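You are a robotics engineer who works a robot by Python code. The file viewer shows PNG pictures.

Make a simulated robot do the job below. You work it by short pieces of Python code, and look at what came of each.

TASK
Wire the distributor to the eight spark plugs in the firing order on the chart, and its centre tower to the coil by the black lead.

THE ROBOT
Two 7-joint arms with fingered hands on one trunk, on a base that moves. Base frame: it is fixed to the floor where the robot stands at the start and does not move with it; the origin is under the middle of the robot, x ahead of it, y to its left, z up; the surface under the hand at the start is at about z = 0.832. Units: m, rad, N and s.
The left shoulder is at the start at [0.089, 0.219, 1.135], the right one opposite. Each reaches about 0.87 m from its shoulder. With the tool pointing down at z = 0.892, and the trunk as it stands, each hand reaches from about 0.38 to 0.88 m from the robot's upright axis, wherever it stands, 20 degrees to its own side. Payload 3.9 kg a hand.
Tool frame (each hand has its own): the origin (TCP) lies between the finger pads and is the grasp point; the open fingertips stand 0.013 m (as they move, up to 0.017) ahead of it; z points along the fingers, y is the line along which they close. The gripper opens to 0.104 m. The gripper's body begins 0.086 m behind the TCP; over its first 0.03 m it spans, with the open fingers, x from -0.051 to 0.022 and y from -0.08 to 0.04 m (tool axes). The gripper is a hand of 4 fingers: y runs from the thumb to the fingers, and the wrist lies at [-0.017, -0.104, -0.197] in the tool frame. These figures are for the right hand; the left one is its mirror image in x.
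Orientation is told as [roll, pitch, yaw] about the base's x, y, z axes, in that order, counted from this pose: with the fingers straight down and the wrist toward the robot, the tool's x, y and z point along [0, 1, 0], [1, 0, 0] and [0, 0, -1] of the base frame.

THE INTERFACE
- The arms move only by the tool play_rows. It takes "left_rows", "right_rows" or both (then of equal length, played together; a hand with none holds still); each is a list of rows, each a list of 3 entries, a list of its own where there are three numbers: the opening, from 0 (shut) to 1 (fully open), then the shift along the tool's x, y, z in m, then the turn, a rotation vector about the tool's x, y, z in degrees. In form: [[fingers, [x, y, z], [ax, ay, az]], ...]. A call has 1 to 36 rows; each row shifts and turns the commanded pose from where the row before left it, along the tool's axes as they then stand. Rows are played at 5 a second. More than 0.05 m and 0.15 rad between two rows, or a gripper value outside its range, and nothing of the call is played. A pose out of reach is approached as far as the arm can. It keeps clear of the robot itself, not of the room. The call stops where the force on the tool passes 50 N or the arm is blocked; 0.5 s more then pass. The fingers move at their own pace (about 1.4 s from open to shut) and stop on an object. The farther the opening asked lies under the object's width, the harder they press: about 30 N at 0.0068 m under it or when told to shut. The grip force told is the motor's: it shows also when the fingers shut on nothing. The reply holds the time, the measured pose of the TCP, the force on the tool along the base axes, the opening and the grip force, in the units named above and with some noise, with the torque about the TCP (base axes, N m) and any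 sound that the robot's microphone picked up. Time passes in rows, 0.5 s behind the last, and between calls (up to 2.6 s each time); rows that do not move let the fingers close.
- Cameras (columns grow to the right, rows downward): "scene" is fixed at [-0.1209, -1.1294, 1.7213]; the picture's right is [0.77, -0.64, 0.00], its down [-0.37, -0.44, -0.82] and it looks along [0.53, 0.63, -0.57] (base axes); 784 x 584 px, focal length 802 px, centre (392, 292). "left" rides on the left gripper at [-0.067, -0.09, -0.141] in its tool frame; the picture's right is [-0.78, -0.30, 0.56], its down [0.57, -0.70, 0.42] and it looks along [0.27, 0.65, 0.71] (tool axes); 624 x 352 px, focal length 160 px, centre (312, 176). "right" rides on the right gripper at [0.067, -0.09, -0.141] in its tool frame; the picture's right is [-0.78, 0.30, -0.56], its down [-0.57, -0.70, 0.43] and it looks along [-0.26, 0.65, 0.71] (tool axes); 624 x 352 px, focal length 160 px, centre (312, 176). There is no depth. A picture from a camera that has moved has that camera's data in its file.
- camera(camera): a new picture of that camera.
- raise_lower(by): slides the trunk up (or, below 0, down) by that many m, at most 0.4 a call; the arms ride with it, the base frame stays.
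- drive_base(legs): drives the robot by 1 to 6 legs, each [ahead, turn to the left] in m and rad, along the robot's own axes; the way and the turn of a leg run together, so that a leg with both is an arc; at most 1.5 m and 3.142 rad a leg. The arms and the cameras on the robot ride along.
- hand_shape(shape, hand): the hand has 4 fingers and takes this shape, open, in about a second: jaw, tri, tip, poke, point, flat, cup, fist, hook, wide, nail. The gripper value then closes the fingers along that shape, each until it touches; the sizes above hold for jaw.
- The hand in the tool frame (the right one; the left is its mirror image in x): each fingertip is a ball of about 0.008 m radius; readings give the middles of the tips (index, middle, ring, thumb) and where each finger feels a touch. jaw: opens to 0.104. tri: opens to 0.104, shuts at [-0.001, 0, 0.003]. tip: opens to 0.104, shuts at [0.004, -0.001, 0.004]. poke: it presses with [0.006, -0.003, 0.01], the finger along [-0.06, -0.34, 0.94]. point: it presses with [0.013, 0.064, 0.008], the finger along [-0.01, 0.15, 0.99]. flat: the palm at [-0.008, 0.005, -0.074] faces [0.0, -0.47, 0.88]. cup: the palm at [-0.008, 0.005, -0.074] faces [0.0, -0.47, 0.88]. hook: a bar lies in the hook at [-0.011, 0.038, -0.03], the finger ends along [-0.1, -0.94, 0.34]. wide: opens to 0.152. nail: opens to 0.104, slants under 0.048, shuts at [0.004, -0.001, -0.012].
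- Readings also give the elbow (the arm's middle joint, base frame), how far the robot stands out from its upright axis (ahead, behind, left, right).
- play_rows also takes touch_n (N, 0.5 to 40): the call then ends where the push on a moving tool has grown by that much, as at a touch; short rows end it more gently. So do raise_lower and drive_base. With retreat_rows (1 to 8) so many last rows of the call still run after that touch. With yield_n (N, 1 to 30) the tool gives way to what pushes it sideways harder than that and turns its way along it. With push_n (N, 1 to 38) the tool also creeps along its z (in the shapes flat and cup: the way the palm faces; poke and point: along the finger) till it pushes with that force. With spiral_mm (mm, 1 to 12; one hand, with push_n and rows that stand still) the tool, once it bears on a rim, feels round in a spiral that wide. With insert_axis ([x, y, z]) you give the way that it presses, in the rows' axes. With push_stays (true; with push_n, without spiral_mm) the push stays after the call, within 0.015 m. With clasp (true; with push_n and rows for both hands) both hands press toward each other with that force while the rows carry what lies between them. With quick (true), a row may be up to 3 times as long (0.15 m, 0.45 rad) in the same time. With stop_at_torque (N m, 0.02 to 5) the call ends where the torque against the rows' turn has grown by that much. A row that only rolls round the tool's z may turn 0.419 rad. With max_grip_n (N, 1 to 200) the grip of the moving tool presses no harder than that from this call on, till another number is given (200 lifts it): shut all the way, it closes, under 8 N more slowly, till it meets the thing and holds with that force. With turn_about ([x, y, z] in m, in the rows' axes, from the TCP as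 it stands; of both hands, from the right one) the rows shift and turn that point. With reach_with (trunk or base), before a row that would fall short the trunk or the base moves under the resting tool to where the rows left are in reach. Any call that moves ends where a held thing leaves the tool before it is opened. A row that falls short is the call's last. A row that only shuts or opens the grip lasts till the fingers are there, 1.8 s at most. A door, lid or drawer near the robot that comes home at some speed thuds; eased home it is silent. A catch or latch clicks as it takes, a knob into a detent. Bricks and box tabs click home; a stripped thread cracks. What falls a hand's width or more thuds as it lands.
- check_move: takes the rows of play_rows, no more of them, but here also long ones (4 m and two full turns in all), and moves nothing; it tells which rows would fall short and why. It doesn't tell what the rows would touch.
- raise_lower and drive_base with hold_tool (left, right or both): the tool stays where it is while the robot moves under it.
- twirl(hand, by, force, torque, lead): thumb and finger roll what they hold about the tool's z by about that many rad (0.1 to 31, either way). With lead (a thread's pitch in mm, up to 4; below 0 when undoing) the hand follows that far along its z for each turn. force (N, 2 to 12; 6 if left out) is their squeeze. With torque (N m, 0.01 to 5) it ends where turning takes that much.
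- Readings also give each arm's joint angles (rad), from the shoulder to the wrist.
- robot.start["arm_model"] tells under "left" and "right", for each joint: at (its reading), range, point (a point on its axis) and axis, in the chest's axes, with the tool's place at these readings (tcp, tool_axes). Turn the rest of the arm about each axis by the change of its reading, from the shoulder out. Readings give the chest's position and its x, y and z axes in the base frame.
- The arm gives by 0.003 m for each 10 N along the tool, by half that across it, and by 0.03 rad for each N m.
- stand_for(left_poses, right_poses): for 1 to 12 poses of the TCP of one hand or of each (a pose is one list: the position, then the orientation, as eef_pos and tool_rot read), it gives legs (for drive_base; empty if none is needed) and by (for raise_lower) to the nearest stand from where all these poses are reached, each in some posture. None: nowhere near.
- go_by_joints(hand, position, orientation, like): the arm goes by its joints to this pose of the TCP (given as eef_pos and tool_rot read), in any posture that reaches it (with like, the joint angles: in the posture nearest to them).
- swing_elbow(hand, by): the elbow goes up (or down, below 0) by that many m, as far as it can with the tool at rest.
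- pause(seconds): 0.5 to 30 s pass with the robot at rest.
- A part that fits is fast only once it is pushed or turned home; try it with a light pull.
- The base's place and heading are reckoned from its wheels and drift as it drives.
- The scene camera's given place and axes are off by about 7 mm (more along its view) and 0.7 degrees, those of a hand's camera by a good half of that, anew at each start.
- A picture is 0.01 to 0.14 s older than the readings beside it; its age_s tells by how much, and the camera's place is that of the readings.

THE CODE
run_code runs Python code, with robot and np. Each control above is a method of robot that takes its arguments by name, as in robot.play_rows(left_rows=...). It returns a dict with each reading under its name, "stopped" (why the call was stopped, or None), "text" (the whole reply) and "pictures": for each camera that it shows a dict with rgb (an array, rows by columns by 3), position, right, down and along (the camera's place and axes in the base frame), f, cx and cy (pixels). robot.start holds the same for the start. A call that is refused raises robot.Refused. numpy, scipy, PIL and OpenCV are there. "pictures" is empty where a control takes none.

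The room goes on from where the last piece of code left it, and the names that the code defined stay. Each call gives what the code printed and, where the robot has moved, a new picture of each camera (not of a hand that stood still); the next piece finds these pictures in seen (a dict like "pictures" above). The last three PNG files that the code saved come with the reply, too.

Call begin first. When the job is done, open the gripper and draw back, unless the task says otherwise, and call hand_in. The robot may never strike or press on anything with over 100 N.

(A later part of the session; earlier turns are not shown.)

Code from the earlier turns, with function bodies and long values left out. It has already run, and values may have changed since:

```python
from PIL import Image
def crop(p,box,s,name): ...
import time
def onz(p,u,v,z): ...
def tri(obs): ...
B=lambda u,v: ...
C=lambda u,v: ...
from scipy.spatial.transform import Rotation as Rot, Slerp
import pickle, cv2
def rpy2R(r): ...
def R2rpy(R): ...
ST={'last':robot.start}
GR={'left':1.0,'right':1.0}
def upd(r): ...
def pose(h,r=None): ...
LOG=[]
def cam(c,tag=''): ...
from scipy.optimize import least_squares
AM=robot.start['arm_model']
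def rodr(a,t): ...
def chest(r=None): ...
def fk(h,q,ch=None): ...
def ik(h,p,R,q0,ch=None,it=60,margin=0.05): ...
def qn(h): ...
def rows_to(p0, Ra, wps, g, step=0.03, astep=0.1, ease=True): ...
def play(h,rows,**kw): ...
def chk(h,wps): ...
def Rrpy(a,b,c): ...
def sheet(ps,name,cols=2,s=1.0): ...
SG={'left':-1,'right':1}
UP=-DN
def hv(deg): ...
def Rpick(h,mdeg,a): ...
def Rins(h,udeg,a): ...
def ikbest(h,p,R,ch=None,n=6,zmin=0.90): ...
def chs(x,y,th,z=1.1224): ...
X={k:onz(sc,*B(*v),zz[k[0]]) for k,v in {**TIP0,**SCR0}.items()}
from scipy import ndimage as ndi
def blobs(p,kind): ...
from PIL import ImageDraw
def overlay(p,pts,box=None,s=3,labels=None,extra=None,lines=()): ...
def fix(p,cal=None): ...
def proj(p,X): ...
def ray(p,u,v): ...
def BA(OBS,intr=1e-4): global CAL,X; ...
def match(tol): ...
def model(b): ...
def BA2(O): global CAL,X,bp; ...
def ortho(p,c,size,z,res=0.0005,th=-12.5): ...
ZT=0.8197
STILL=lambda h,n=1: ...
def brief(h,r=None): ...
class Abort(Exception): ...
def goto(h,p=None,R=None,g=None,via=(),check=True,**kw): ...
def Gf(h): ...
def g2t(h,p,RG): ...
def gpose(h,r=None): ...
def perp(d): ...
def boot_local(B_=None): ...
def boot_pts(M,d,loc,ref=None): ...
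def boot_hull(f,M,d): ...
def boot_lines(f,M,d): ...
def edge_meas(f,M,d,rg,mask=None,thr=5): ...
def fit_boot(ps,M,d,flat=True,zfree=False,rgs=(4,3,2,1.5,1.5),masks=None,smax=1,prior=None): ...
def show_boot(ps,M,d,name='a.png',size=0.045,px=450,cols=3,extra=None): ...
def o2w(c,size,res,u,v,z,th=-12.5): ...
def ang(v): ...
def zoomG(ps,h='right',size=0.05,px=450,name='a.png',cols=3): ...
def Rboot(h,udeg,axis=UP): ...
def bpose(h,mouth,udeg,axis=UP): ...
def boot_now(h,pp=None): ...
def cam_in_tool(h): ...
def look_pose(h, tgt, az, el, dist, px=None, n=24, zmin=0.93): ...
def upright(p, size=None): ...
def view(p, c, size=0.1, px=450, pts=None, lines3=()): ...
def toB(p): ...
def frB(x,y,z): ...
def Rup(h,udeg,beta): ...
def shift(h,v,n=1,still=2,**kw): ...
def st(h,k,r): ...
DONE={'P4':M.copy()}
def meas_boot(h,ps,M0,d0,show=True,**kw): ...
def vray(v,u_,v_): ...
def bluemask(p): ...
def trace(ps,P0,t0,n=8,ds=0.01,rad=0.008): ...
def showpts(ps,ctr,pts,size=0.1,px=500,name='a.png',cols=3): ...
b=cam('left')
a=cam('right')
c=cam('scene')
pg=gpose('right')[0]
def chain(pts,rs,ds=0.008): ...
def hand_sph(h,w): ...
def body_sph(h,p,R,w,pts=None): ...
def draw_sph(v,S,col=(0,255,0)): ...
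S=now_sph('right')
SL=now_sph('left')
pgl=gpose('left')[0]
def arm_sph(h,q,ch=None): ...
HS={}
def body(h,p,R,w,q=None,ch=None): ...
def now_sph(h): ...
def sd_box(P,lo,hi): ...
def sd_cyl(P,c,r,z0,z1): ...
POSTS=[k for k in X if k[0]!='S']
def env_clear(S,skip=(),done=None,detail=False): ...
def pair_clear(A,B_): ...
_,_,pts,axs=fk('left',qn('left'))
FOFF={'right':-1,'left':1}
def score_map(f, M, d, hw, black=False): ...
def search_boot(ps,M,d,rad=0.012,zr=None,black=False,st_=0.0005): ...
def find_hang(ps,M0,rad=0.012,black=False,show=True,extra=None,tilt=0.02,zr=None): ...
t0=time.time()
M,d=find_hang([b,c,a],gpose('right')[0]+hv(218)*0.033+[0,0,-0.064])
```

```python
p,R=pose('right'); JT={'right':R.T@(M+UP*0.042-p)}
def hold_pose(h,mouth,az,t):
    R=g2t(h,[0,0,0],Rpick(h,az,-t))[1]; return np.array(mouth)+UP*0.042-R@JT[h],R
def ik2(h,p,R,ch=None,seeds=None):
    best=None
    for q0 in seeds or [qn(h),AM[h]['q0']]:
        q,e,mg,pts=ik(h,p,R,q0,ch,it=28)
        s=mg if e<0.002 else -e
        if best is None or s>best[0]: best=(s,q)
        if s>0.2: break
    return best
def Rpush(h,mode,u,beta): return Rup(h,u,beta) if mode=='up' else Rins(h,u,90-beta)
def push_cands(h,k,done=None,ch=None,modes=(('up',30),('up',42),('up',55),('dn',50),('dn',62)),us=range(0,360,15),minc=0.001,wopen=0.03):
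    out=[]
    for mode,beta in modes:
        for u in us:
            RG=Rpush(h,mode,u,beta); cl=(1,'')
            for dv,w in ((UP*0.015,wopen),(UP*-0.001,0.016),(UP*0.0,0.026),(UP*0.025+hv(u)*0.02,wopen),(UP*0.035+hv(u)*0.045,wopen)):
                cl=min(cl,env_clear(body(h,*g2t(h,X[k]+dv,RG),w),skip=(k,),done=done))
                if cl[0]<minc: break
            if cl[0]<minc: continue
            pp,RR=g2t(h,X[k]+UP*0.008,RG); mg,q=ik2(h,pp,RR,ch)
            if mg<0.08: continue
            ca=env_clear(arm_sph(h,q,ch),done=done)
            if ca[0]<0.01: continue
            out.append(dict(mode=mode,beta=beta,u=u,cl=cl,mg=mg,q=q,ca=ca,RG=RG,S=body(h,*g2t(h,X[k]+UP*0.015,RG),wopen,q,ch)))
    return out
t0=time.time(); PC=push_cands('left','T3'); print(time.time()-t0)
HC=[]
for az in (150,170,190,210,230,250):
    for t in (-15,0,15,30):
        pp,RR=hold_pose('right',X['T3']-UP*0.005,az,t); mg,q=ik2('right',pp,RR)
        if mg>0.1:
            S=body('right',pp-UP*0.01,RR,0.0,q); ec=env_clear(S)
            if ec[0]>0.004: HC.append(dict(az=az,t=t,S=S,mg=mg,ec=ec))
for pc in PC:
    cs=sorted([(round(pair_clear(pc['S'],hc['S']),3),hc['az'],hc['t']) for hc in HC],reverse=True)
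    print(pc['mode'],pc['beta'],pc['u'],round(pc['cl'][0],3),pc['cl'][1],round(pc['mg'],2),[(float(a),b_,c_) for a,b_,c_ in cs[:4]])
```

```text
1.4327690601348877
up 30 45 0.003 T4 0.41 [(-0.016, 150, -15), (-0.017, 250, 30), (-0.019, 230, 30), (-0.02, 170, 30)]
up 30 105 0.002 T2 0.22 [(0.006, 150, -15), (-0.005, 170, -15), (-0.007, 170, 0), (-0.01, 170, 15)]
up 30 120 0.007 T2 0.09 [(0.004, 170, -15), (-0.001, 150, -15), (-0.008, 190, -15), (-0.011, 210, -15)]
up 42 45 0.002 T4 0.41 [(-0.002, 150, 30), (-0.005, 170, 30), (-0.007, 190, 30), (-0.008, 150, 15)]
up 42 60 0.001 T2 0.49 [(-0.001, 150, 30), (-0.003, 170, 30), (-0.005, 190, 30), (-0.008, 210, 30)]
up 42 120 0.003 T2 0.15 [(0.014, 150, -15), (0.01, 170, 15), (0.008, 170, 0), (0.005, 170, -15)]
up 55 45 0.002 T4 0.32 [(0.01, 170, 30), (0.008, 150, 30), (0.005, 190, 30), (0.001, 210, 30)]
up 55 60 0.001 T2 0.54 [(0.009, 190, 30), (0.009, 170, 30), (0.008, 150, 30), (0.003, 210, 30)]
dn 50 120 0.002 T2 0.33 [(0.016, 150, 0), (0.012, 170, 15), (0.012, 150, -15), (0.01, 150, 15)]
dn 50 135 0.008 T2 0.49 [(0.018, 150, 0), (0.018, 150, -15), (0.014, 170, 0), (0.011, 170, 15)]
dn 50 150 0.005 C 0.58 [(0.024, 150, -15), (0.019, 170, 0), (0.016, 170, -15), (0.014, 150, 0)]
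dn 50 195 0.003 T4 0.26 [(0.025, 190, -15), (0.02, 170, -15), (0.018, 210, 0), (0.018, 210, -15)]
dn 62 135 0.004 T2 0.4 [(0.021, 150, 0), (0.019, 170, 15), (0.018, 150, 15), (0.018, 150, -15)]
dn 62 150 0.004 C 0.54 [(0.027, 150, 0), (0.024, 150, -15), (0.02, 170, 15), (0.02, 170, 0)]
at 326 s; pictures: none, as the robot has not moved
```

```python
def anchor(p,tgt,tol=3.0,verbose=True):
    f=fix(p); bl=blobs(p,'brass'); ds=[];ws=[]
    for k in POSTS:
        if k in DONE or (X[k]-f['position'])@f['along']<0.04 or not len(bl): continue
        uv=proj(f,X[k]); e=bl[:,:2]-uv; j=np.linalg.norm(e,axis=1).argmin(); D=np.linalg.norm(X[k]-tgt)
        if np.linalg.norm(e[j])<tol and D<0.2: ds.append(e[j]); ws.append(1/(0.04+D)**2)
    if len(ds)<2: 
        if verbose: print(p['cam'],'no anchor',len(ds))
        return p
    ds=np.array(ds); ws=np.array(ws); m=np.median(ds,0)
    for _ in range(5): w=ws/(1+(np.linalg.norm(ds-m,axis=1)/0.6)**2); m=(ds*w[:,None]).sum(0)/w.sum()
    if verbose: print(p['cam'],'anchor',m.round(2),len(ds))
    return dict(p,cx=p['cx']+m[0],cy=p['cy']+m[1])
def path_clear(h,wps,w=None,skip=(),n=10,other=True):
    p,R=pose(h); q=qn(h); w=ST['last'][h+'_grip_width'] if w is None else w; worst=(1,''); wp=1; mg=9
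    oth=now_sph('left' if h=='right' else 'right')
    for p1,R1 in wps:
        rv=Rot.from_matrix(R.T@R1).as_rotvec(); m=int(max(2,np.linalg.norm(p1-p)/0.02,np.linalg.norm(rv)/0.12))
        for t in np.arange(1,m+1)/m:
            pp=p+(p1-p)*t; RR=R@Rot.from_rotvec(rv*t).as_matrix(); q,e,g_,_=ik(h,pp,RR,q,it=10); mg=min(mg,g_ if e<0.003 else -e)
            S=body(h,pp,RR,w,q); worst=min(worst,env_clear(S,skip)); wp=min(wp,pair_clear(S,oth))
        p,R=p1,R1
    return round(float(worst[0]),4),worst[1],round(float(wp),4),round(float(mg),2)
k='T3'; RGp=Rup('left',118,38)
pp,RR=hold_pose('right',X[k]+UP*0.02,168,10); p,R=pose('right')
wps=[(p+[0,0,0.10],R),(pp+[-0.02,0,0.02],RR),(pp,RR)]; print(path_clear('right',wps))
Sh=body('right',*hold_pose('right',X[k]-UP*0.01,168,10),0.0)
for dv,w in ((0.0196,0.03),(0.004,0.016)):
    Sp=body('left',*g2t('left',X[k]+UP*dv,RGp),w); print(env_clear(Sp,(k,)),pair_clear(Sp,Sh))
goto('right',pp,RR,via=wps[:2],step=0.012,astep=0.06)
wl=[g2t('left',X[k]+hv(118)*0.12+UP*0.07,RGp),g2t('left',X[k]+hv(118)*0.06+UP*0.03,RGp)]; print(path_clear('left',wl))
goto('left',*wl[1],via=wl[:1],g=0.3)
upd(robot.pause(seconds=1))
ps=[anchor(cam(n),X[k]) for n in ('left','right','scene')]
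p,R=pose('right'); M,d=find_hang(ps,p+R@JT['right']-UP*0.042,extra=[X[k]]); print(M-X[k])
```

```text
(0.0316, 'T8', 0.2148, 0.43)
(np.float64(0.01704134452910174), 'C') 0.00023619985080264305
(np.float64(0.006763183391023771), 'T2') 0.0001715007842993041
right p=[0.5967, -0.3074, 1.0193] rpy=[-9.9 -2.6 64.9] F=[-0.01, -0.62, -0.07] w=0.0001 gf=12.4 q=[0.54, 1.29, -0.39, 1.8, 1.7, -1.1, -0.74] 
(0.0319, 'T2', 0.0562, 0.15)
left p=[0.5272, -0.2501, 0.9688] rpy=[-37.    8.   38.3] F=[0.66, -0.5, -0.45] w=0.0297 gf=0.0 q=[0.93, -0.09, -1.19, 1.43, 0.06, -1.58, 2.4] 
left no anchor 0
right anchor [-0.27  0.93] 9
scene anchor [0.01 0.27] 11
hang [ 0.5591 -0.3101  0.9542] [ 0.0055 -0.0103  0.9999] [1.08, 0.72, 0.81] [1.12, 0.75, 0.81]
[ 0.0005 -0.0034  0.0174]
at 337 s; pictures: scene, right, left, a.png
```

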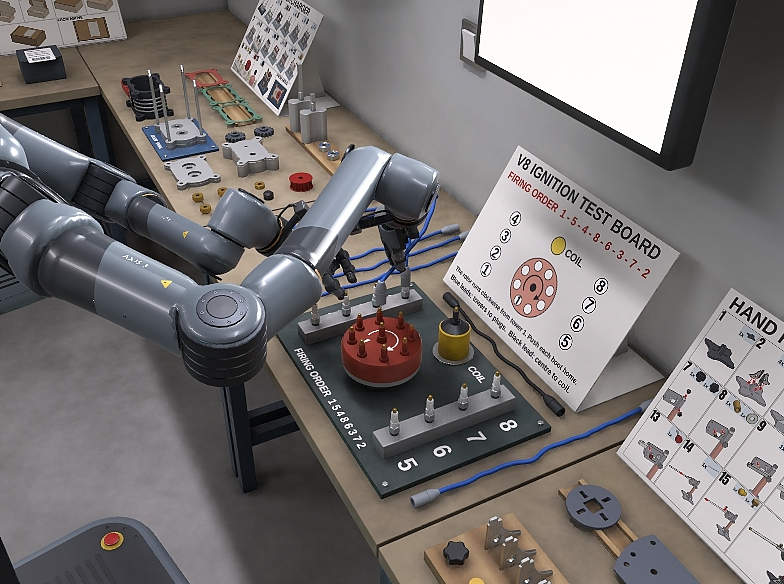

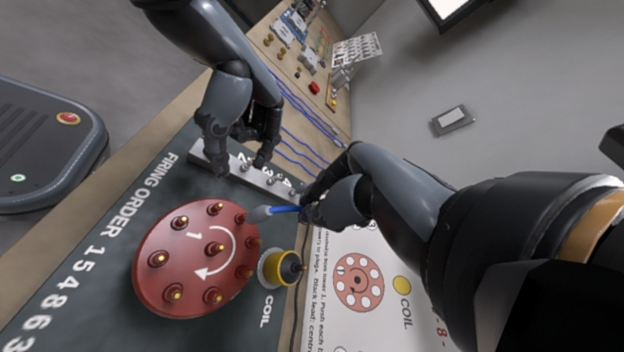

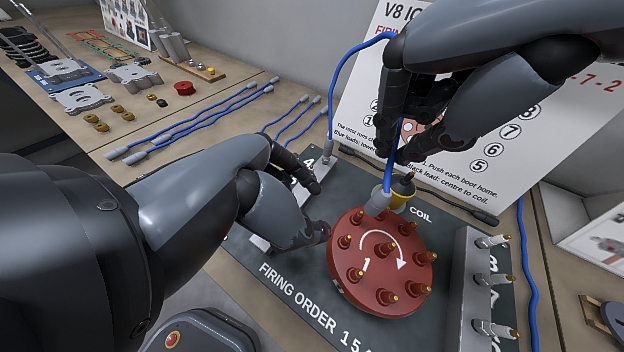

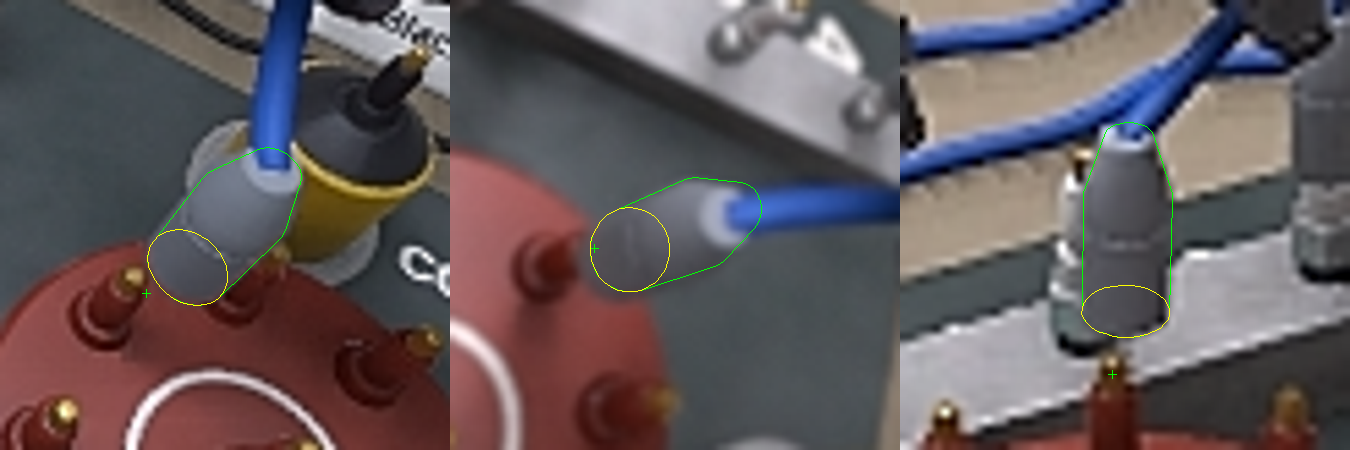

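```python
_fix0=fix
def fix(p,cal=None):
    f=_fix0(p,cal)
    if 'corr' in p:
        Rc,tc=p['corr']; f.update(position=Rc@f['position']+tc,right=Rc@f['right'],down=Rc@f['down'],along=Rc@f['along'])
    return f
def cam(c,tag=''):
    r=robot.camera(camera=c); p=dict(r['pictures'][c]); p['cam']=c; p['tag']=tag
    for h in ('left','right'): p[h+'_pose']=pose(h); p[h+'_q']=qn(h)
    p['chest']=chest(); p['done']=list(DONE); p['id']=len(LOG); LOG.append(p); return p
def anchor(p,tgt=None,sr=9,verbose=True,st_=0.003,sa=0.006):
    p.pop('corr',None); f=fix(p); bl=blobs(p,'brass'); H,W=p['rgb'].shape[:2]
    ks=[k for k in POSTS if k not in p.get('done',DONE) and (X[k]-f['position'])@f['along']>0.04]
    if not ks or not len(bl): return p
    P=np.array([X[k] for k in ks]); uv=proj(f,P); ok=(uv[:,0]>0)&(uv[:,0]<W)&(uv[:,1]>0)&(uv[:,1]<H); P=P[ok]; uv=uv[ok]
    if len(P)<2: 
        if verbose: print(p['cam'],'no anchor')
        return p
    zf=f['f']/((P-f['position'])@f['along']); ref=zf/np.median(zf)
    E=bl[None,:,:2]-uv[:,None]; cands=(E/ref[:,None,None]).reshape(-1,2); cands=cands[np.linalg.norm(cands,axis=1)<(sr if p['cam']!='scene' else 2.5)]
    if not len(cands):
        if verbose: print(p['cam'],'no anchor')
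        return p
    scs=[np.exp(-(np.linalg.norm(E-c*ref[:,None,None],axis=2).min(1)/1.5)**2).sum()-0.03*np.linalg.norm(c) for c in cands]; sh=cands[int(np.argmax(scs))]*ref[:,None]
    c0=p[p['cam']+'_pose'][0] if p['cam']!='scene' else P.mean(0); x=np.zeros(6); cur=uv+sh
    def corr(x): Rc=Rot.from_rotvec(x[3:]).as_matrix(); return Rc,c0-Rc@c0+x[:3]
    for tol in (3,2,1.6):
        D=np.linalg.norm(bl[None,:,:2]-cur[:,None],axis=2); j=D.argmin(1); m=D.min(1)<tol
        if m.sum()<3:
            if verbose: print(p['cam'],'no anchor',m.sum())
            return p
        w=np.ones(m.sum()) if tgt is None else 0.5+0.06/(0.05+np.linalg.norm(P[m]-tgt,axis=1))
        def pj(x,P): Rc,tc=corr(x); return proj(f,(P-tc)@Rc)
        s=least_squares(lambda x:np.r_[((pj(x,P[m])-bl[j[m],:2])*w[:,None]/0.6).ravel(),x[:3]/st_,x[3:]/sa],x,loss='soft_l1',x_scale=0.003); x=s.x; cur=pj(x,P)
    p['corr']=corr(x); p['dx']=x; p['match']=(P[m],bl[j[m],:2])
    if verbose: print(p['cam'],'anchor mm',(x[:3]*1000).round(1),'deg',np.degrees(x[3:]).round(2),'n',m.sum(),'rms',np.sqrt(((cur[m]-bl[j[m],:2])**2).mean()).round(2))
    return p
for q in LOG[-70:]:
    if q['cam']!='scene':
        q.setdefault('done',['P4']); print(q['id'],q[q['cam']+'_pose'][0].round(2),np.degrees(R2rpy(q[q['cam']+'_pose'][1])).round(),end=' '); anchor(q); 
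        if 'corr' not in q: print()
ps=[anchor(q,X[k]) for q in LOG[-3:]]
M,d=find_hang(ps,M,extra=[X[k]]); print(M-X[k])
```

```text
61 [0.6  0.33 1.05] [-33.  -5. -31.] left anchor mm [ 0.4  0.4 -0.9] deg [ 0.08 -0.05 -0.01] n 5 rms 0.54
63 [0.6  0.33 1.05] [-33.  -5. -31.] left anchor mm [ 0.1  0.6 -1.2] deg [ 0.09 -0.05 -0.02] n 4 rms 0.55
65 [ 0.74 -0.06  0.95] [-29. -28. -20.] left anchor mm [ 1.  -0.2 -0.8] deg [ 0.13 -0.1  -0.12] n 3 rms 0.21
67 [ 0.74 -0.06  0.95] [-29. -28. -20.] left anchor mm [ 1.  -0.1 -0.9] deg [ 0.12 -0.09 -0.11] n 3 rms 0.19
69 [ 0.74 -0.06  0.95] [-29. -28. -20.] left anchor mm [ 1.1 -0.2 -0.7] deg [ 0.12 -0.1  -0.12] n 3 rms 0.22
71 [ 0.74 -0.06  0.95] [-29. -28. -20.] left anchor mm [ 1.   0.  -0.8] deg [ 0.12 -0.09 -0.12] n 3 rms 0.16
73 [ 0.74 -0.06  0.95] [-29. -28. -20.] left anchor mm [ 1.  -0.  -0.7] deg [ 0.12 -0.11 -0.11] n 3 rms 0.21
75 [ 0.74 -0.06  0.95] [-29. -28. -20.] left anchor mm [ 1.1 -0.2 -0.9] deg [ 0.13 -0.07 -0.11] n 3 rms 0.14
77 [ 0.74 -0.06  0.95] [-29. -28. -20.] left anchor mm [ 1.1 -0.1 -0.8] deg [ 0.13 -0.08 -0.12] n 3 rms 0.15
79 [ 0.74 -0.06  0.95] [-29. -28. -20.] left anchor mm [ 0.9 -0.1 -0.7] deg [ 0.12 -0.12 -0.11] n 3 rms 0.24
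81 [ 0.74 -0.06  0.95] [-29. -28. -20.] left anchor mm [ 1.  -0.1 -0.9] deg [ 0.12 -0.11 -0.11] n 3 rms 0.21
83 [ 0.74 -0.06  0.95] [-29. -28. -20.] left anchor mm [ 1.  -0.2 -0.8] deg [ 0.13 -0.09 -0.12] n 3 rms 0.18
85 [ 0.74 -0.06  0.95] [-29. -28. -20.] left anchor mm [ 1.  -0.1 -0.8] deg [ 0.11 -0.11 -0.1 ] n 3 rms 0.23
87 [ 0.74 -0.06  0.95] [-29. -28. -20.] left anchor mm [ 1.  -0.3 -0.8] deg [ 0.13 -0.1  -0.12] n 3 rms 0.23
89 [ 0.74 -0.06  0.95] [-29. -28. -20.] left anchor mm [ 1.  -0.  -0.8] deg [ 0.12 -0.09 -0.11] n 3 rms 0.18
91 [ 0.69 -0.19  0.92] [-34.   8.  11.] left anchor mm [ 0.  -1.9 -0.4] deg [ 0.1   0.07 -0.11] n 3 rms 0.19
93 [ 0.69 -0.22  0.92] [-34.   8.  11.] left anchor mm [-0.8 -2.7 -1.9] deg [ 0.07 -0.   -0.05] n 4 rms 0.15
95 [ 0.69 -0.22  0.92] [-35.   8.  11.] left anchor mm [-1.4 -2.6 -1.8] deg [-0.02 -0.01 -0.08] n 4 rms 0.15
97 [ 0.69 -0.22  0.91] [-35.   8.  11.] left anchor mm [ 0.6 -1.5 -1.2] deg [-0.07  0.01  0.  ] n 3 rms 0.16
99 [ 0.68 -0.22  0.91] [-35.   8.  11.] left anchor mm [-0.9 -3.6 -1.9] deg [-0.14  0.04 -0.1 ] n 3 rms 0.19
101 [ 0.69 -0.17  0.93] [-34.   8.  11.] left anchor mm [-0.1 -1.7 -0.6] deg [ 0.11  0.07 -0.13] n 3 rms 0.19
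103 [ 0.56 -0.02  1.01] [-49. -12.   8.] left anchor mm [-1.1  0.4 -0.4] deg [ 0.13 -0.05 -0.1 ] n 16 rms 0.2
105 [ 0.56 -0.02  1.01] [-49. -12.   8.] left anchor mm [-1.   0.5 -0.1] deg [ 0.14 -0.1  -0.12] n 16 rms 0.19
107 [ 0.56 -0.02  1.01] [-49. -12.   8.] left anchor mm [-1.   0.5 -0.5] deg [ 0.1  -0.09 -0.12] n 16 rms 0.22
109 [ 0.56 -0.02  1.01] [-49. -12.   8.] left anchor mm [-0.9  0.3 -0.4] deg [ 0.12 -0.15 -0.15] n 16 rms 0.18
110 [ 0.56 -0.31  1.06] [-19.  -5. 109.] right anchor mm [-0.1  0.3  0.6] deg [-0.02  0.11 -0.34] n 8 rms 0.4
111 [ 0.56 -0.02  1.01] [-49. -12.   8.] left anchor mm [-0.7  0.2 -0.7] deg [ 0.1  -0.17 -0.17] n 16 rms 0.18
112 [ 0.56 -0.31  1.06] [-19.  -5. 109.] right anchor mm [-0.1  0.3  0.5] deg [-0.    0.12 -0.36] n 8 rms 0.43
113 [ 0.56 -0.31  1.06] [-19.  -5. 109.] right anchor mm [-0.   0.4  0.1] deg [-0.    0.05 -0.35] n 8 rms 0.39
114 [ 0.56 -0.02  1.01] [-49. -12.   8.] left anchor mm [-0.8  0.5 -0.4] deg [ 0.14 -0.04 -0.12] n 14 rms 0.19
116 [ 0.47 -0.42  1.02] [-0.  0. 71.] right anchor mm [-1.3  0.8 -0.7] deg [ 0.    0.04 -0.08] n 3 rms 0.15
117 [ 0.47 -0.42  1.02] [-0.  0. 71.] right anchor mm [-1.   0.5 -0.4] deg [0.02 0.08 0.05] n 4 rms 0.37
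118 [ 0.48 -0.07  0.93] [-32. -26.  -7.] left anchor mm [-1.2 -0.2 -1.4] deg [ 0.09 -0.09 -0.06] n 13 rms 0.29
120 [ 0.48 -0.07  0.93] [-32. -26.  -7.] left anchor mm [-1.4  0.5 -1.6] deg [ 0.01 -0.01 -0.1 ] n 11 rms 0.28
121 [ 0.43 -0.37  0.9 ] [-25.  -6. 116.] right anchor mm [-0.8 -0.1  0.8] deg [ 0.02 -0.06 -0.08] n 8 rms 0.23
123 [ 0.48 -0.07  0.93] [-32. -26.  -7.] left anchor mm [-1.3  0.7 -1.7] deg [-0.03  0.05 -0.14] n 10 rms 0.4
124 [ 0.44 -0.36  0.88] [-24.  -6. 116.] right anchor mm [-0.9  0.8 -1.3] deg [-0.14 -0.03  0.01] n 5 rms 0.31
125 [ 0.48 -0.07  0.93] [-32. -26.  -7.] left anchor mm [-1.   0.6 -2.2] deg [-0.11  0.05 -0.13] n 11 rms 0.26
126 [ 0.44 -0.36  0.93] [-24.  -6. 116.] right anchor mm [-1.2  1.2 -1.1] deg [ 0.01 -0.04 -0.05] n 9 rms 0.29
128 [ 0.53 -0.25  0.97] [-37.   8.  38.] left anchor mm [-2.  -3.7 -0.7] deg [-0.08 -0.01 -0.02] n 12 rms 0.12
129 [ 0.6  -0.31  1.02] [-10.  -2.  64.] right anchor mm [-0.3  0.7  1.1] deg [ 0.07  0.06 -0.  ] n 8 rms 0.23
left anchor mm [-2.  -3.7 -0.6] deg [-0.05 -0.02 -0.04] n 12 rms 0.12
right anchor mm [-0.3  0.7  1.3] deg [ 0.08  0.05 -0.02] n 8 rms 0.23
scene anchor mm [ 0.  -0.   0.5] deg [ 0.04  0.05 -0.01] n 14 rms 0.17
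hang [ 0.5558 -0.3129  0.957 ] [0.0026 0.002  1.    ] [1.1, 0.75, 0.81] [1.1, 0.76, 0.83]
[-0.0028 -0.0063  0.0203]
at 337 s; pictures: a.png
```

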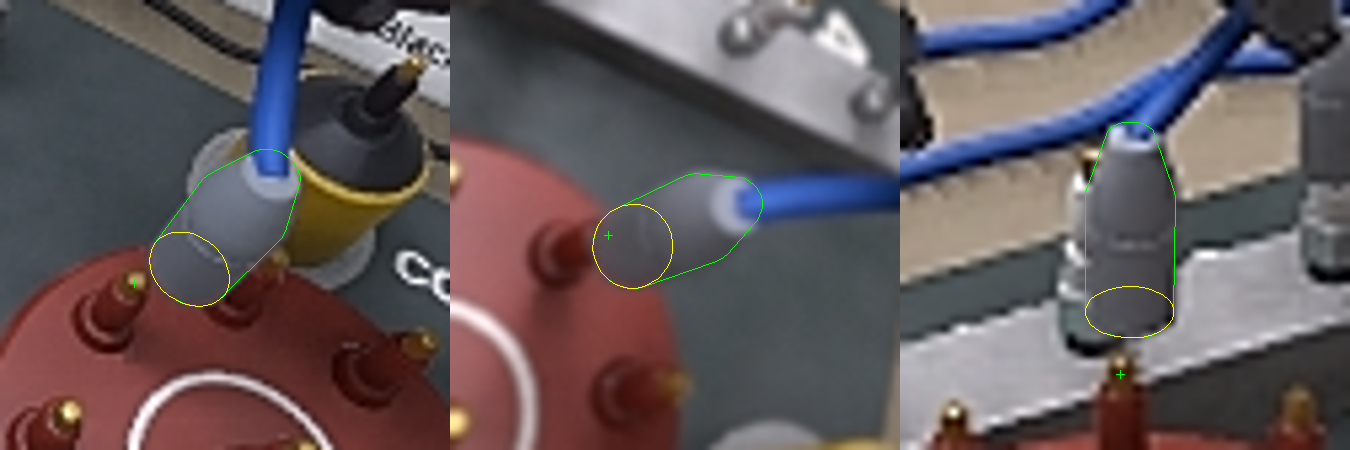

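```python
for i in (93,95,97,99):
    q=LOG[i]; pp,RR=q['left_pose']; g=pp+RR@Gf('left')[0]; Rc,tc=q['corr']; print(i,'reported',((g-X['P4'])*1000).round(1),'by camera',((Rc@g+tc-X['P4'])*1000).round(1))
def hang_look(k,M0,cams=('left','right','scene'),rad=0.008,show=True,black=False,verbose=False):
    ps=[anchor(cam(n),X[k],verbose=verbose) for n in cams]
    M,d=find_hang(ps,M0,rad=rad,extra=[X[k]],show=show,black=black); print('  rel mm',((M-X[k])*1000).round(1)); return M,ps
for hz in (0.012,0.007):
    dv=X[k]+UP*hz-M; shift('right',dv,max(1,int(np.linalg.norm(dv)/0.002)),5)
    M,ps=hang_look(k,M+dv)
```

```text
93 reported [ 0.8  0.3 15.3] by camera [ 0.  -2.4 13.4]
95 reported [ 0.2 -1.6 15.4] by camera [-1.2 -4.2 13.6]
97 reported [0.1 1.6 7.3] by camera [0.7 0.1 6.1]
99 reported [-1.7  0.4  0.7] by camera [-2.5 -3.2 -1.2]
hang [ 0.5597 -0.3068  0.9489] [0.0175 0.0026 0.9998] [1.08, 0.7, 0.79] [1.08, 0.71, 0.79]
  rel mm [ 1.1 -0.2 12.2]
hang [ 0.5593 -0.3071  0.9445] [0.0167 0.003  0.9999] [1.1, 0.71, 0.75] [1.11, 0.72, 0.78]
  rel mm [ 0.7 -0.4  7.8]
at 341 s; pictures: scene, right, a.png
```

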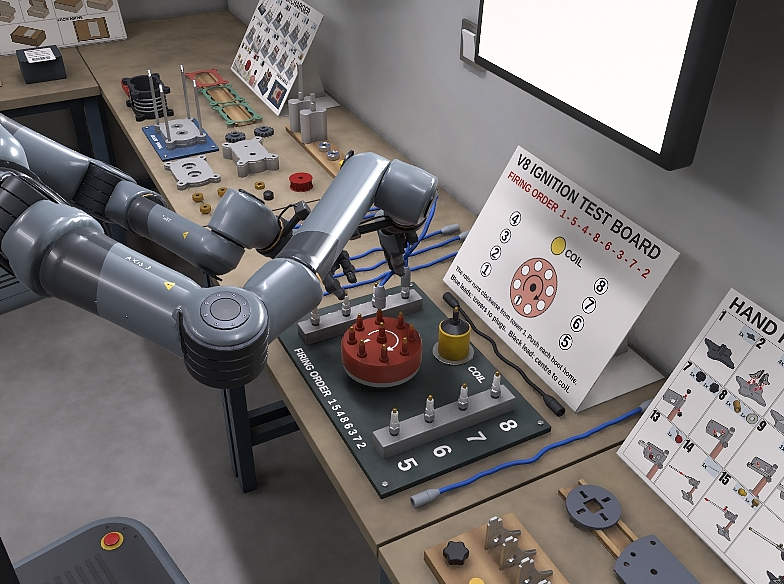

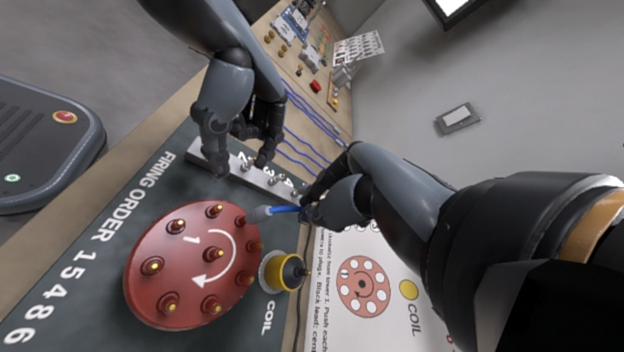

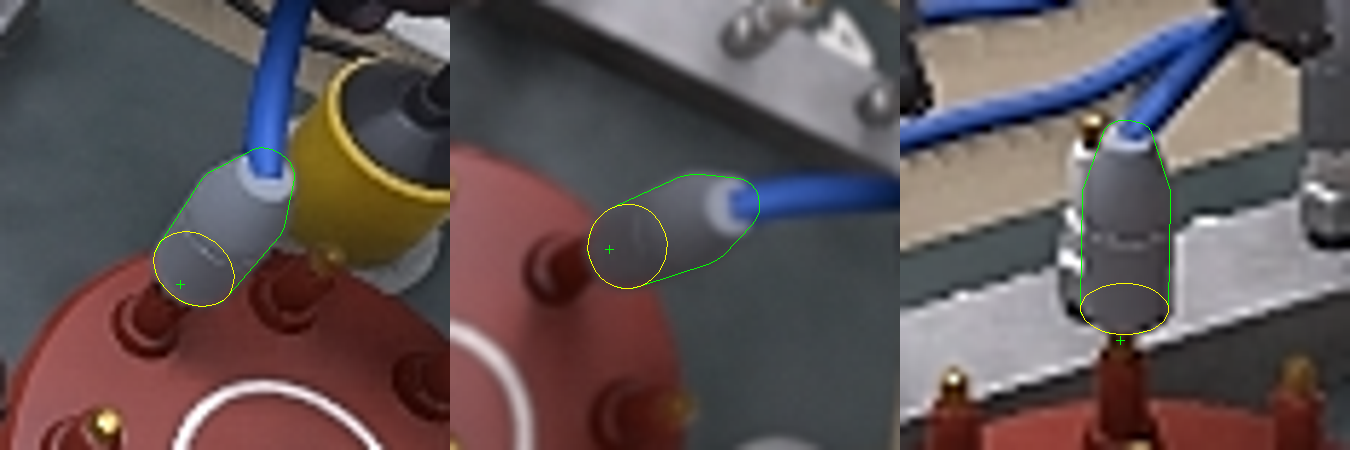

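```python
dv=X[k]+UP*-0.0052-M; dv[:2]*=0.7; shift('right',dv,7,4)
M,ps=hang_look(k,X[k]-UP*0.005,rad=0.004,show=False)
def true_off(h,p):
    if 'corr' not in p: return np.zeros(3)
    pp,RR=p[h+'_pose']; g=pp+RR@Gf(h)[0]; return p['corr'][0]@g+p['corr'][1]-g
off=true_off('left',ps[0]); print(off)
pg=X[k]+UP*0.0195-off*0.7
wl=[g2t('left',pg+hv(118)*0.025+UP*0.004,RGp),g2t('left',pg,RGp)]; print(path_clear('left',wl,skip=(k,)))
goto('left',*wl[0],step=0.008,exact=True)
r=goto('left',*wl[1],step=0.004,exact=True,touch_n=4)
ps=[anchor(cam(n),X[k]) for n in ('left','right','scene')]
g=gpose('left')[0]; print('pinch rel',(g-X[k])*1000,(g+true_off('left',ps[0])-X[k])*1000)
showpts(ps,X[k]+UP*0.015,[X[k],g,g+true_off('left',ps[0])],0.05);
```

```text
hang [ 0.5585 -0.3068  0.9311] [0.014  0.0092 0.9999] [1.05, 0.69, 0.65] [1.06, 0.7, 0.65]
  rel mm [-0.1 -0.1 -5.7]
[-0.0017 -0.0028 -0.0001]
(0.0109, 'T2', -0.0029, 0.13)
left p=[0.5478, -0.2782, 0.9599] rpy=[-37.1   8.4  38.8] F=[-0.06, -0.26, 0.02] w=0.0297 gf=0.2 q=[1.17, -0.1, -1.33, 1.27, 0.32, -1.46, 2.57] 
left p=[0.5566, -0.3007, 0.9565] rpy=[-37.5   8.4  39. ] F=[0.19, -0.02, 0.24] w=0.0297 gf=0.0 q=[1.44, -0.11, -1.56, 1.17, 0.63, -1.32, 2.76] 
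left anchor mm [-1.4 -1.9 -3. ] deg [-0.09 -0.04 -0.07] n 10 rms 0.31
right anchor mm [-0.4 -0.6  0.3] deg [-0.07 -0.12 -0.09] n 9 rms 0.26
scene anchor mm [-0.1 -0.   0.4] deg [ 0.02 -0.01  0.02] n 13 rms 0.2
pinch rel [ 0.6807  1.3033 19.5547] [-0.7011 -0.6391 16.6092]
at 351 s; pictures: scene, right, left, a.png
```

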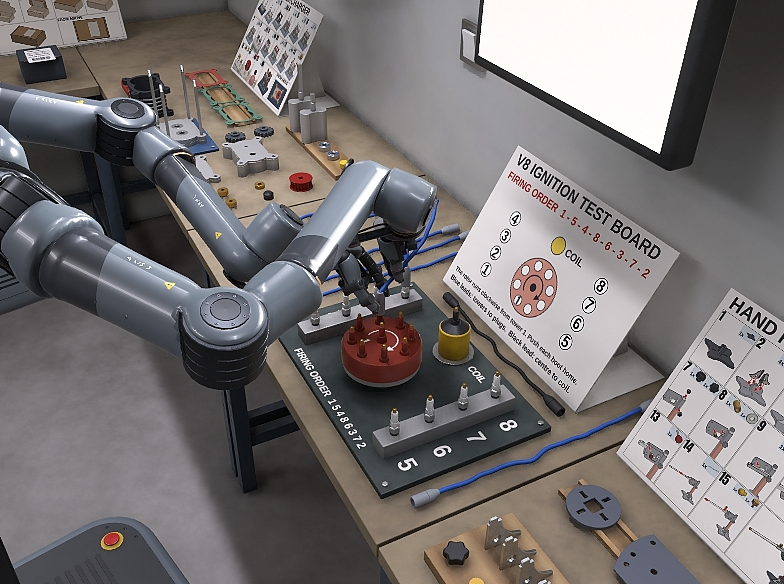

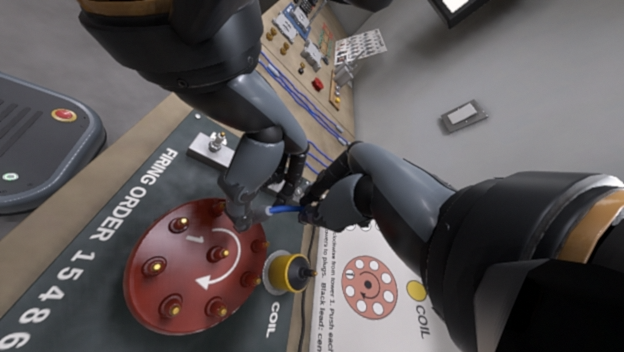

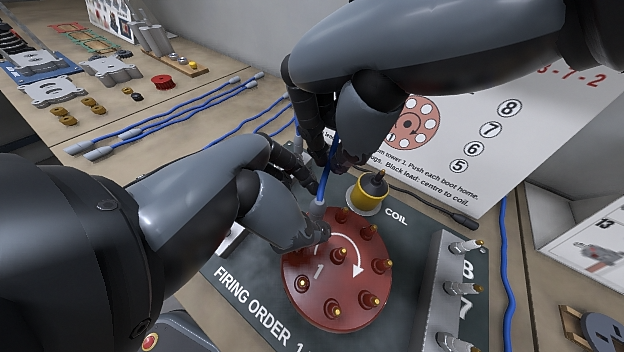

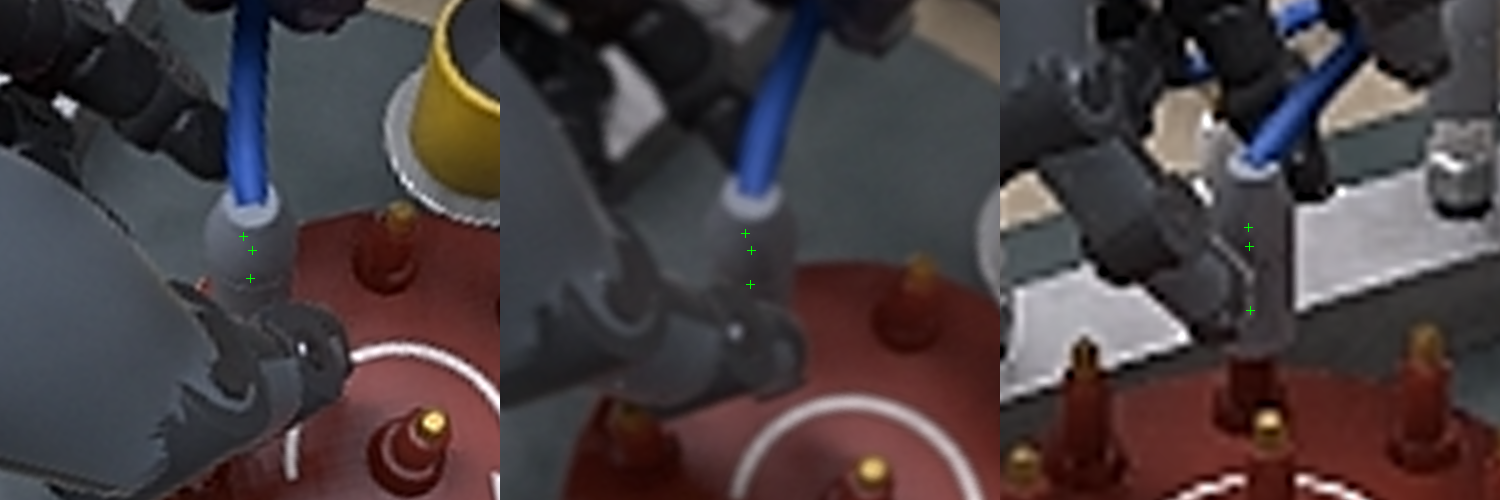

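```python
def push_home(h,k,holder=None,fmax=21,grip=20):
    GR[h]=0.0
    r=play(h,STILL(h,4),max_grip_n=grip); print('closed',r[h+'_grip_width'],r.get(h+'_touch'),r.get(h+'_mean force'))
    if not 0.009<r[h+'_grip_width']<0.017: raise Abort('grip width')
    if holder: shift(holder,[0,0,-0.006],2,0)
    z0=gpose(h)[0][2]; snap=False; F=np.array(r.get(h+'_mean force',[0,0,0]))
    for i in range(22):
        dz=0.003 if i<3 and F[2]<7 else 0.0015
        lat=np.clip(F[:2]*0.00025*(np.abs(F[:2])>1.0),-0.0007,0.0007)
        r=shift(h,[lat[0],lat[1],-dz],2,3); F=np.array(r.get(h+'_mean force',r[h+'_force'])); tr=z0-gpose(h)[0][2]
        print(f"{tr*1000:.1f}mm F={F.round(1)} w={r[h+'_grip_width']} {r.get('heard','')} {r['stopped'] or ''}")
        if 'snap' in str(r.get('heard','')): snap=True; break
        if r['stopped'] or F[2]>fmax or tr>0.023 or r[h+'_grip_width']<0.008: break
    print('touch',r.get(h+'_touch'))
    for _ in range(3):
        if F[2]<2: break
        r=shift(h,[0,0,min(0.008,F[2]*0.0006)],2,3); F=np.array(r.get(h+'_mean force',r[h+'_force']))
    print('unloaded',F,r.get(h+'_touch'))
    return snap
shift('left',[0,0,0.002],1,2)
snap=push_home('left',k,'right'); print(snap)
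ps=[anchor(cam(n),X[k]) for n in ('left','right','scene')]
g=gpose('left')[0]; print('pinch rel',(g-X[k])*1000,(g+true_off('left',ps[0])-X[k])*1000)
showpts(ps,X[k]+UP*0.005,[X[k]],0.05);
```

```text
closed 0.0127 [[-0.0052, 0.0093, 0.0035], None, None, [-0.0004, -0.0066, 0.003]] [-0.54, -0.76, 0.41]
1.4mm F=[-2.1 -0.6  2.2] w=0.0122  
6.5mm F=[-1.9  0.6  4.7] w=0.0123  
8.4mm F=[-1.   0.2  5.2] w=0.0123  
8.0mm F=[-0.6  0.2  7.9] w=0.0128  
8.3mm F=[-0.8 -0.4  9.1] w=0.0128  
9.7mm F=[ 0.2 -0.3 11.1] w=0.0128  
9.0mm F=[-0.6 -0.4 12.9] w=0.0128  
9.1mm F=[ 0.3 -0.5 13.7] w=0.0128  
10.9mm F=[ 0.1 -0.8 16.3] w=0.0133  
13.2mm F=[ 1.  -1.5 14.1] w=0.0129 snap 
touch [[-0.007, 0.0085, 0.0028], None, None, [-0.0007, -0.0083, 0.0026]]
unloaded [ 1.76 -2.43  1.68] [[-0.0067, 0.0075, 0.0029], None, None, [-0.0007, -0.0076, 0.003]]
True
left anchor mm [-1.2 -3.1 -1.3] deg [-0.08 -0.09 -0.14] n 10 rms 0.31
right anchor mm [ 0.2  0.7 -0.1] deg [-0.08 -0.13 -0.09] n 9 rms 0.19
scene anchor mm [ 0.1 -0.1  0.4] deg [ 0.07  0.03 -0.05] n 13 rms 0.23
pinch rel [ 0.0878  0.9081 11.4381] [-1.1698 -2.2193 10.141 ]
at 367 s; pictures: scene, right, left, a.png
```

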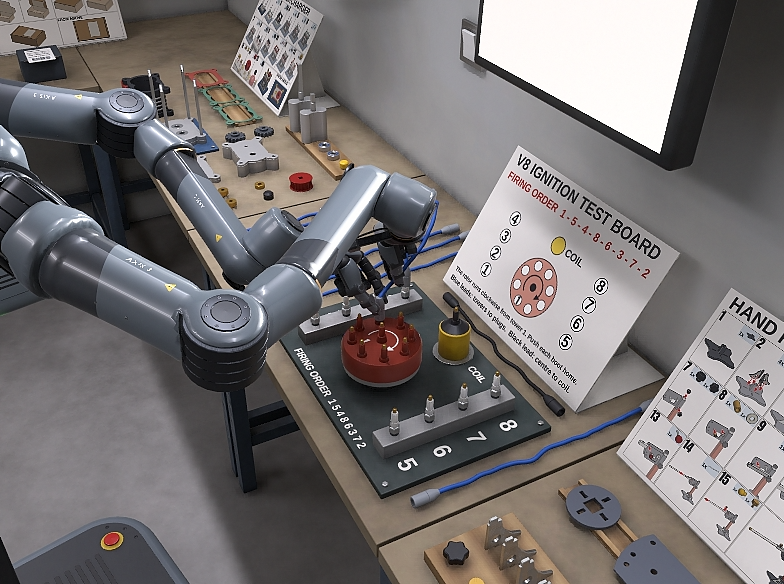

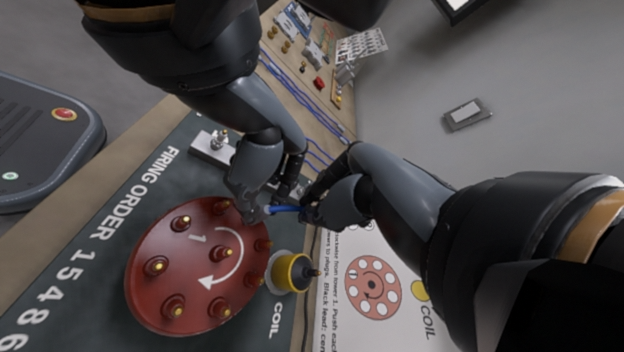

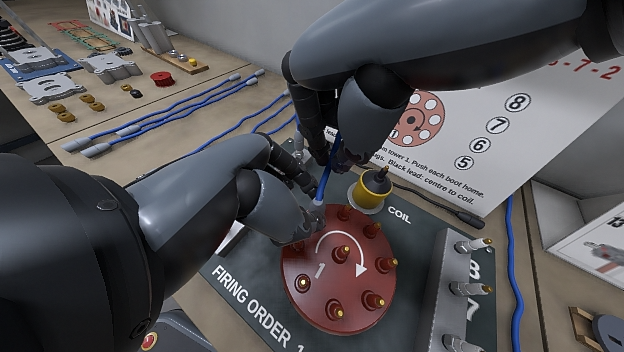

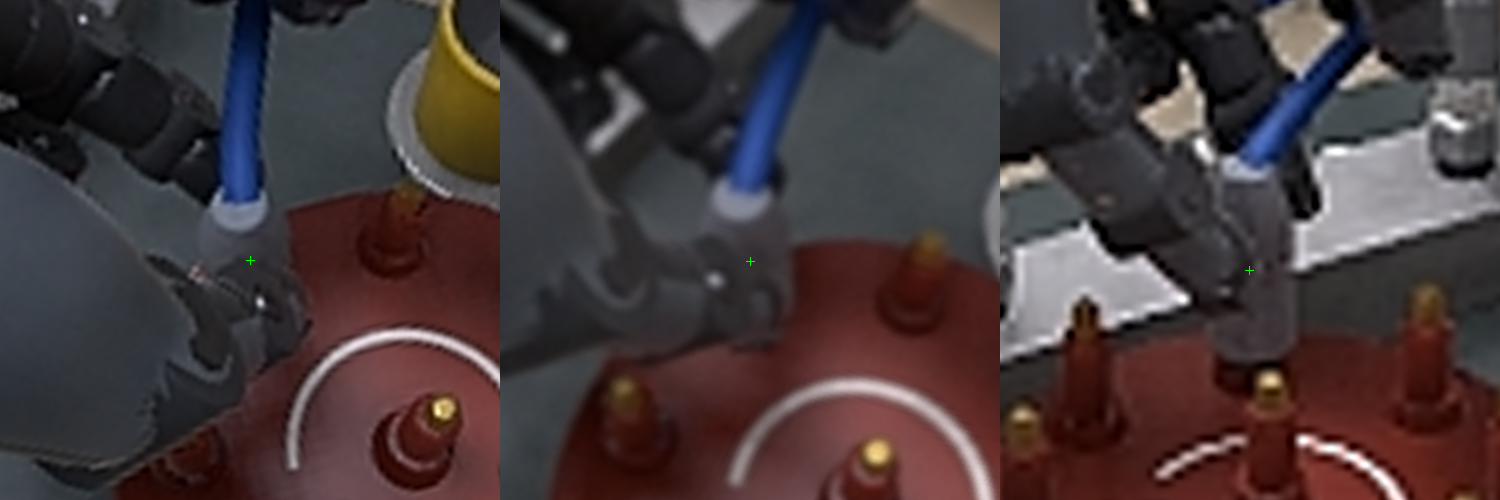

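```python
GR['left']=0.28; play('left',STILL('left',2))
g,RG=gpose('left'); goto('left',*g2t('left',g+hv(118)*0.07+UP*0.04,RG),via=[g2t('left',g+hv(118)*0.025+UP*0.01,RG)],step=0.01)
GR['right']=0.3; play('right',STILL('right',2))
p,R=pose('right'); goto('right',p-R[:,2]*0.05+[-0.02,-0.03,0.03],R,via=[(p-R[:,2]*0.04,R)],step=0.01)
M,ps=hang_look(k,X[k]-UP*0.0196,rad=0.005); DONE[k]=M
```

```text
left p=[0.5216, -0.2385, 0.9863] rpy=[-37.3   8.3  39.1] F=[0.29, -0.03, -0.2] w=0.0311 gf=0.0 q=[1.47, 0.16, -1.56, 1.63, 0.64, -1.46, 2.88] 
right p=[0.5707, -0.329, 1.0657] rpy=[-10.   -2.2  64.5] F=[0.02, -0.32, 0.22] w=0.0331 gf=0.1 q=[0.48, 1.43, -0.28, 1.86, 1.83, -1.14, -0.74] 
hang [ 0.5583 -0.3066  0.9196] [0.0532 0.0314 0.9981] [1.0, 0.58, 0.63] [1.0, 0.6, 0.63]
  rel mm [ -0.3   0.1 -17.1]
at 376 s; pictures: scene, right, left, a.png
```

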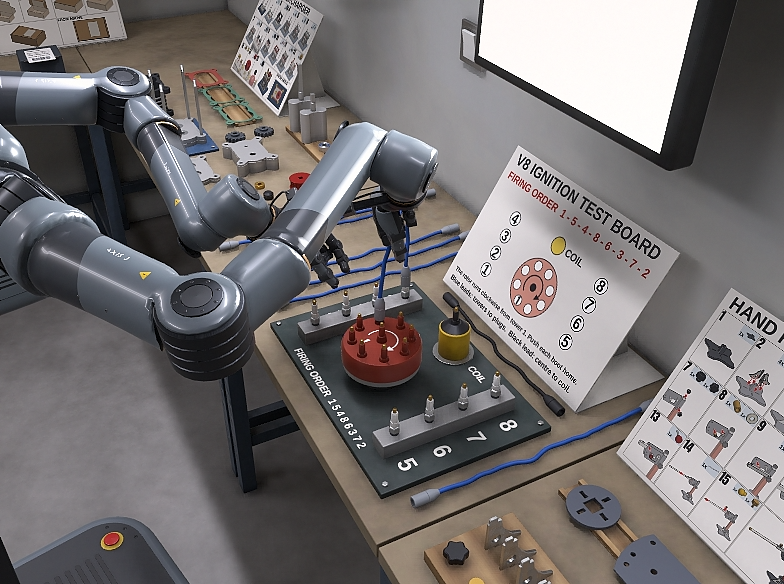

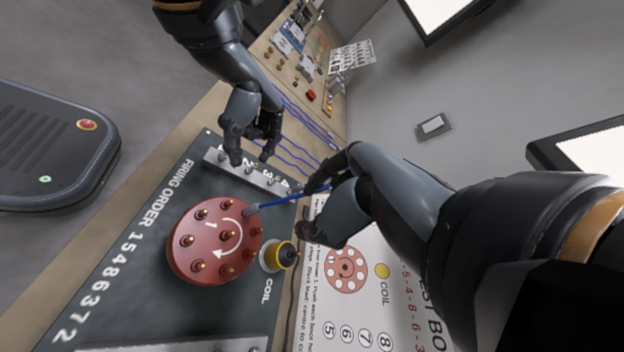

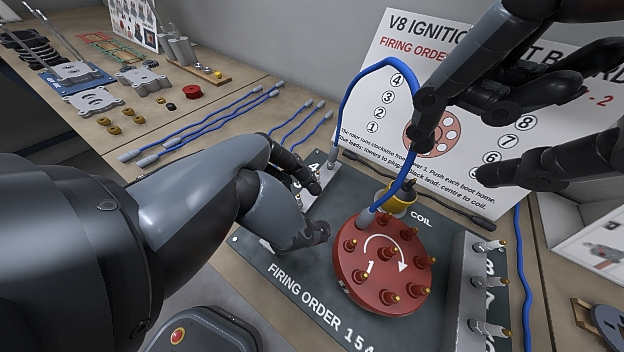

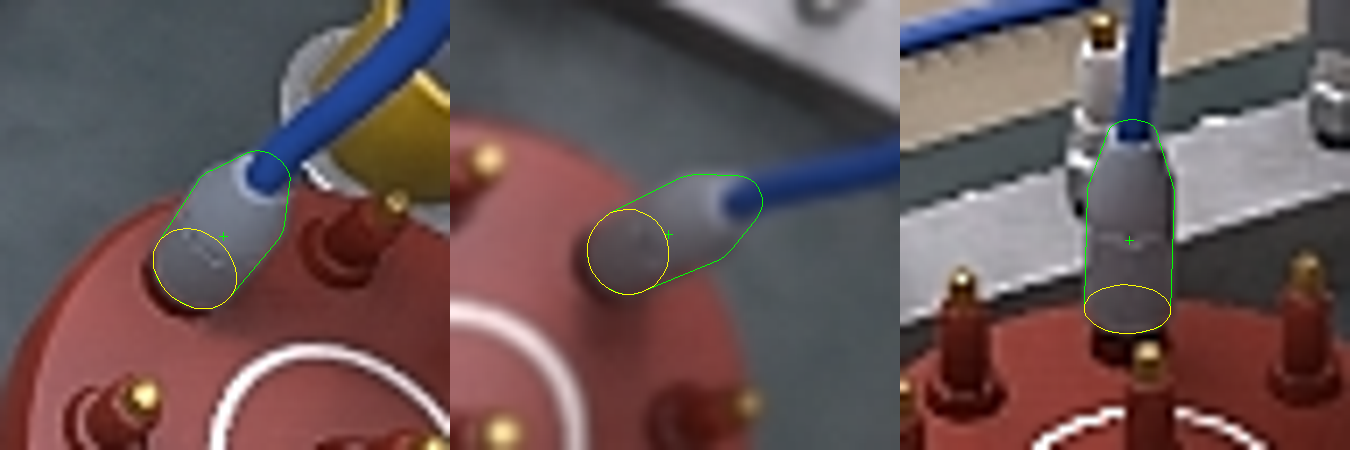

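```python
wps=[(np.array([0.52,-0.40,1.12]),pose('right')[1]),(np.array([0.52,-0.52,1.10]),Rrpy(0,0,10))]; print(path_clear('right',wps))
goto('right',*wps[1],via=wps[:1])
pp,RR=look_pose('left',(X['P4']+X['T3'])/2,120,10,0.24,zmin=0.90); print(path_clear('left',[(pp,RR)]))
goto('left',pp,RR); upd(robot.pause(seconds=0.5))
ps=[anchor(cam(n),X[k]) for n in ('left','right','scene')]
ims=[]
for kk in ('P4','T3'):
    M,d=find_hang(ps,X[kk]-UP*0.018,rad=0.004,show=False); print(kk,(M-X[kk])*1000)
    ims+=[view(ps[0],X[kk]-UP*0.005,0.04,550),view(ps[2],X[kk]-UP*0.005,0.04,550)]
sheet(ims,'a.png',2)
```

```text
(0.1012, 'T3', 0.0829, 0.65)
right p=[0.519, -0.5202, 1.1021] rpy=[ 0.2 -0.2 10.1] F=[-0.16, -0.11, 0.16] w=0.0331 gf=0.1 q=[-0.4, 1.68, 0.49, 1.77, 1.75, -1.0, -0.05] 
(-0.0105, 'P1', 0.209, 0.12)
left p=[0.4743, -0.2262, 0.9105] rpy=[ 150.2   78.7 -105.1] F=[-0.01, -0.15, 0.43] w=0.0289 gf=0.1 q=[0.35, 0.2, -0.93, 1.75, 0.79, -0.73, 2.82] {'left_touch': [[-0.0142, 0.0444, -0.0342], None, None, None]}
left anchor mm [ 0.9 -1.8  1.5] deg [-0.11 -0.02 -0.12] n 9 rms 0.55
right anchor mm [-0.5  0.4 -0.3] deg [-0.06  0.04  0.04] n 7 rms 0.15
scene anchor mm [-0.2 -0.2  0.4] deg [-0.11  0.04 -0.  ] n 16 rms 0.28
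hang [ 0.6862 -0.226   0.8867] [0.0057 0.0014 1.    ] [1.18, 0.8, 0.86] [1.19, 0.83, 0.86]
P4 [ -0.5021   0.5506 -19.6566]
hang [ 0.5584 -0.3066  0.9189] [0.0446 0.0426 0.9981] [1.06, 0.67, 0.62] [1.06, 0.67, 0.63]
T3 [ -0.1607   0.0261 -17.8172]
at 384 s; pictures: scene, right, left, a.png
```

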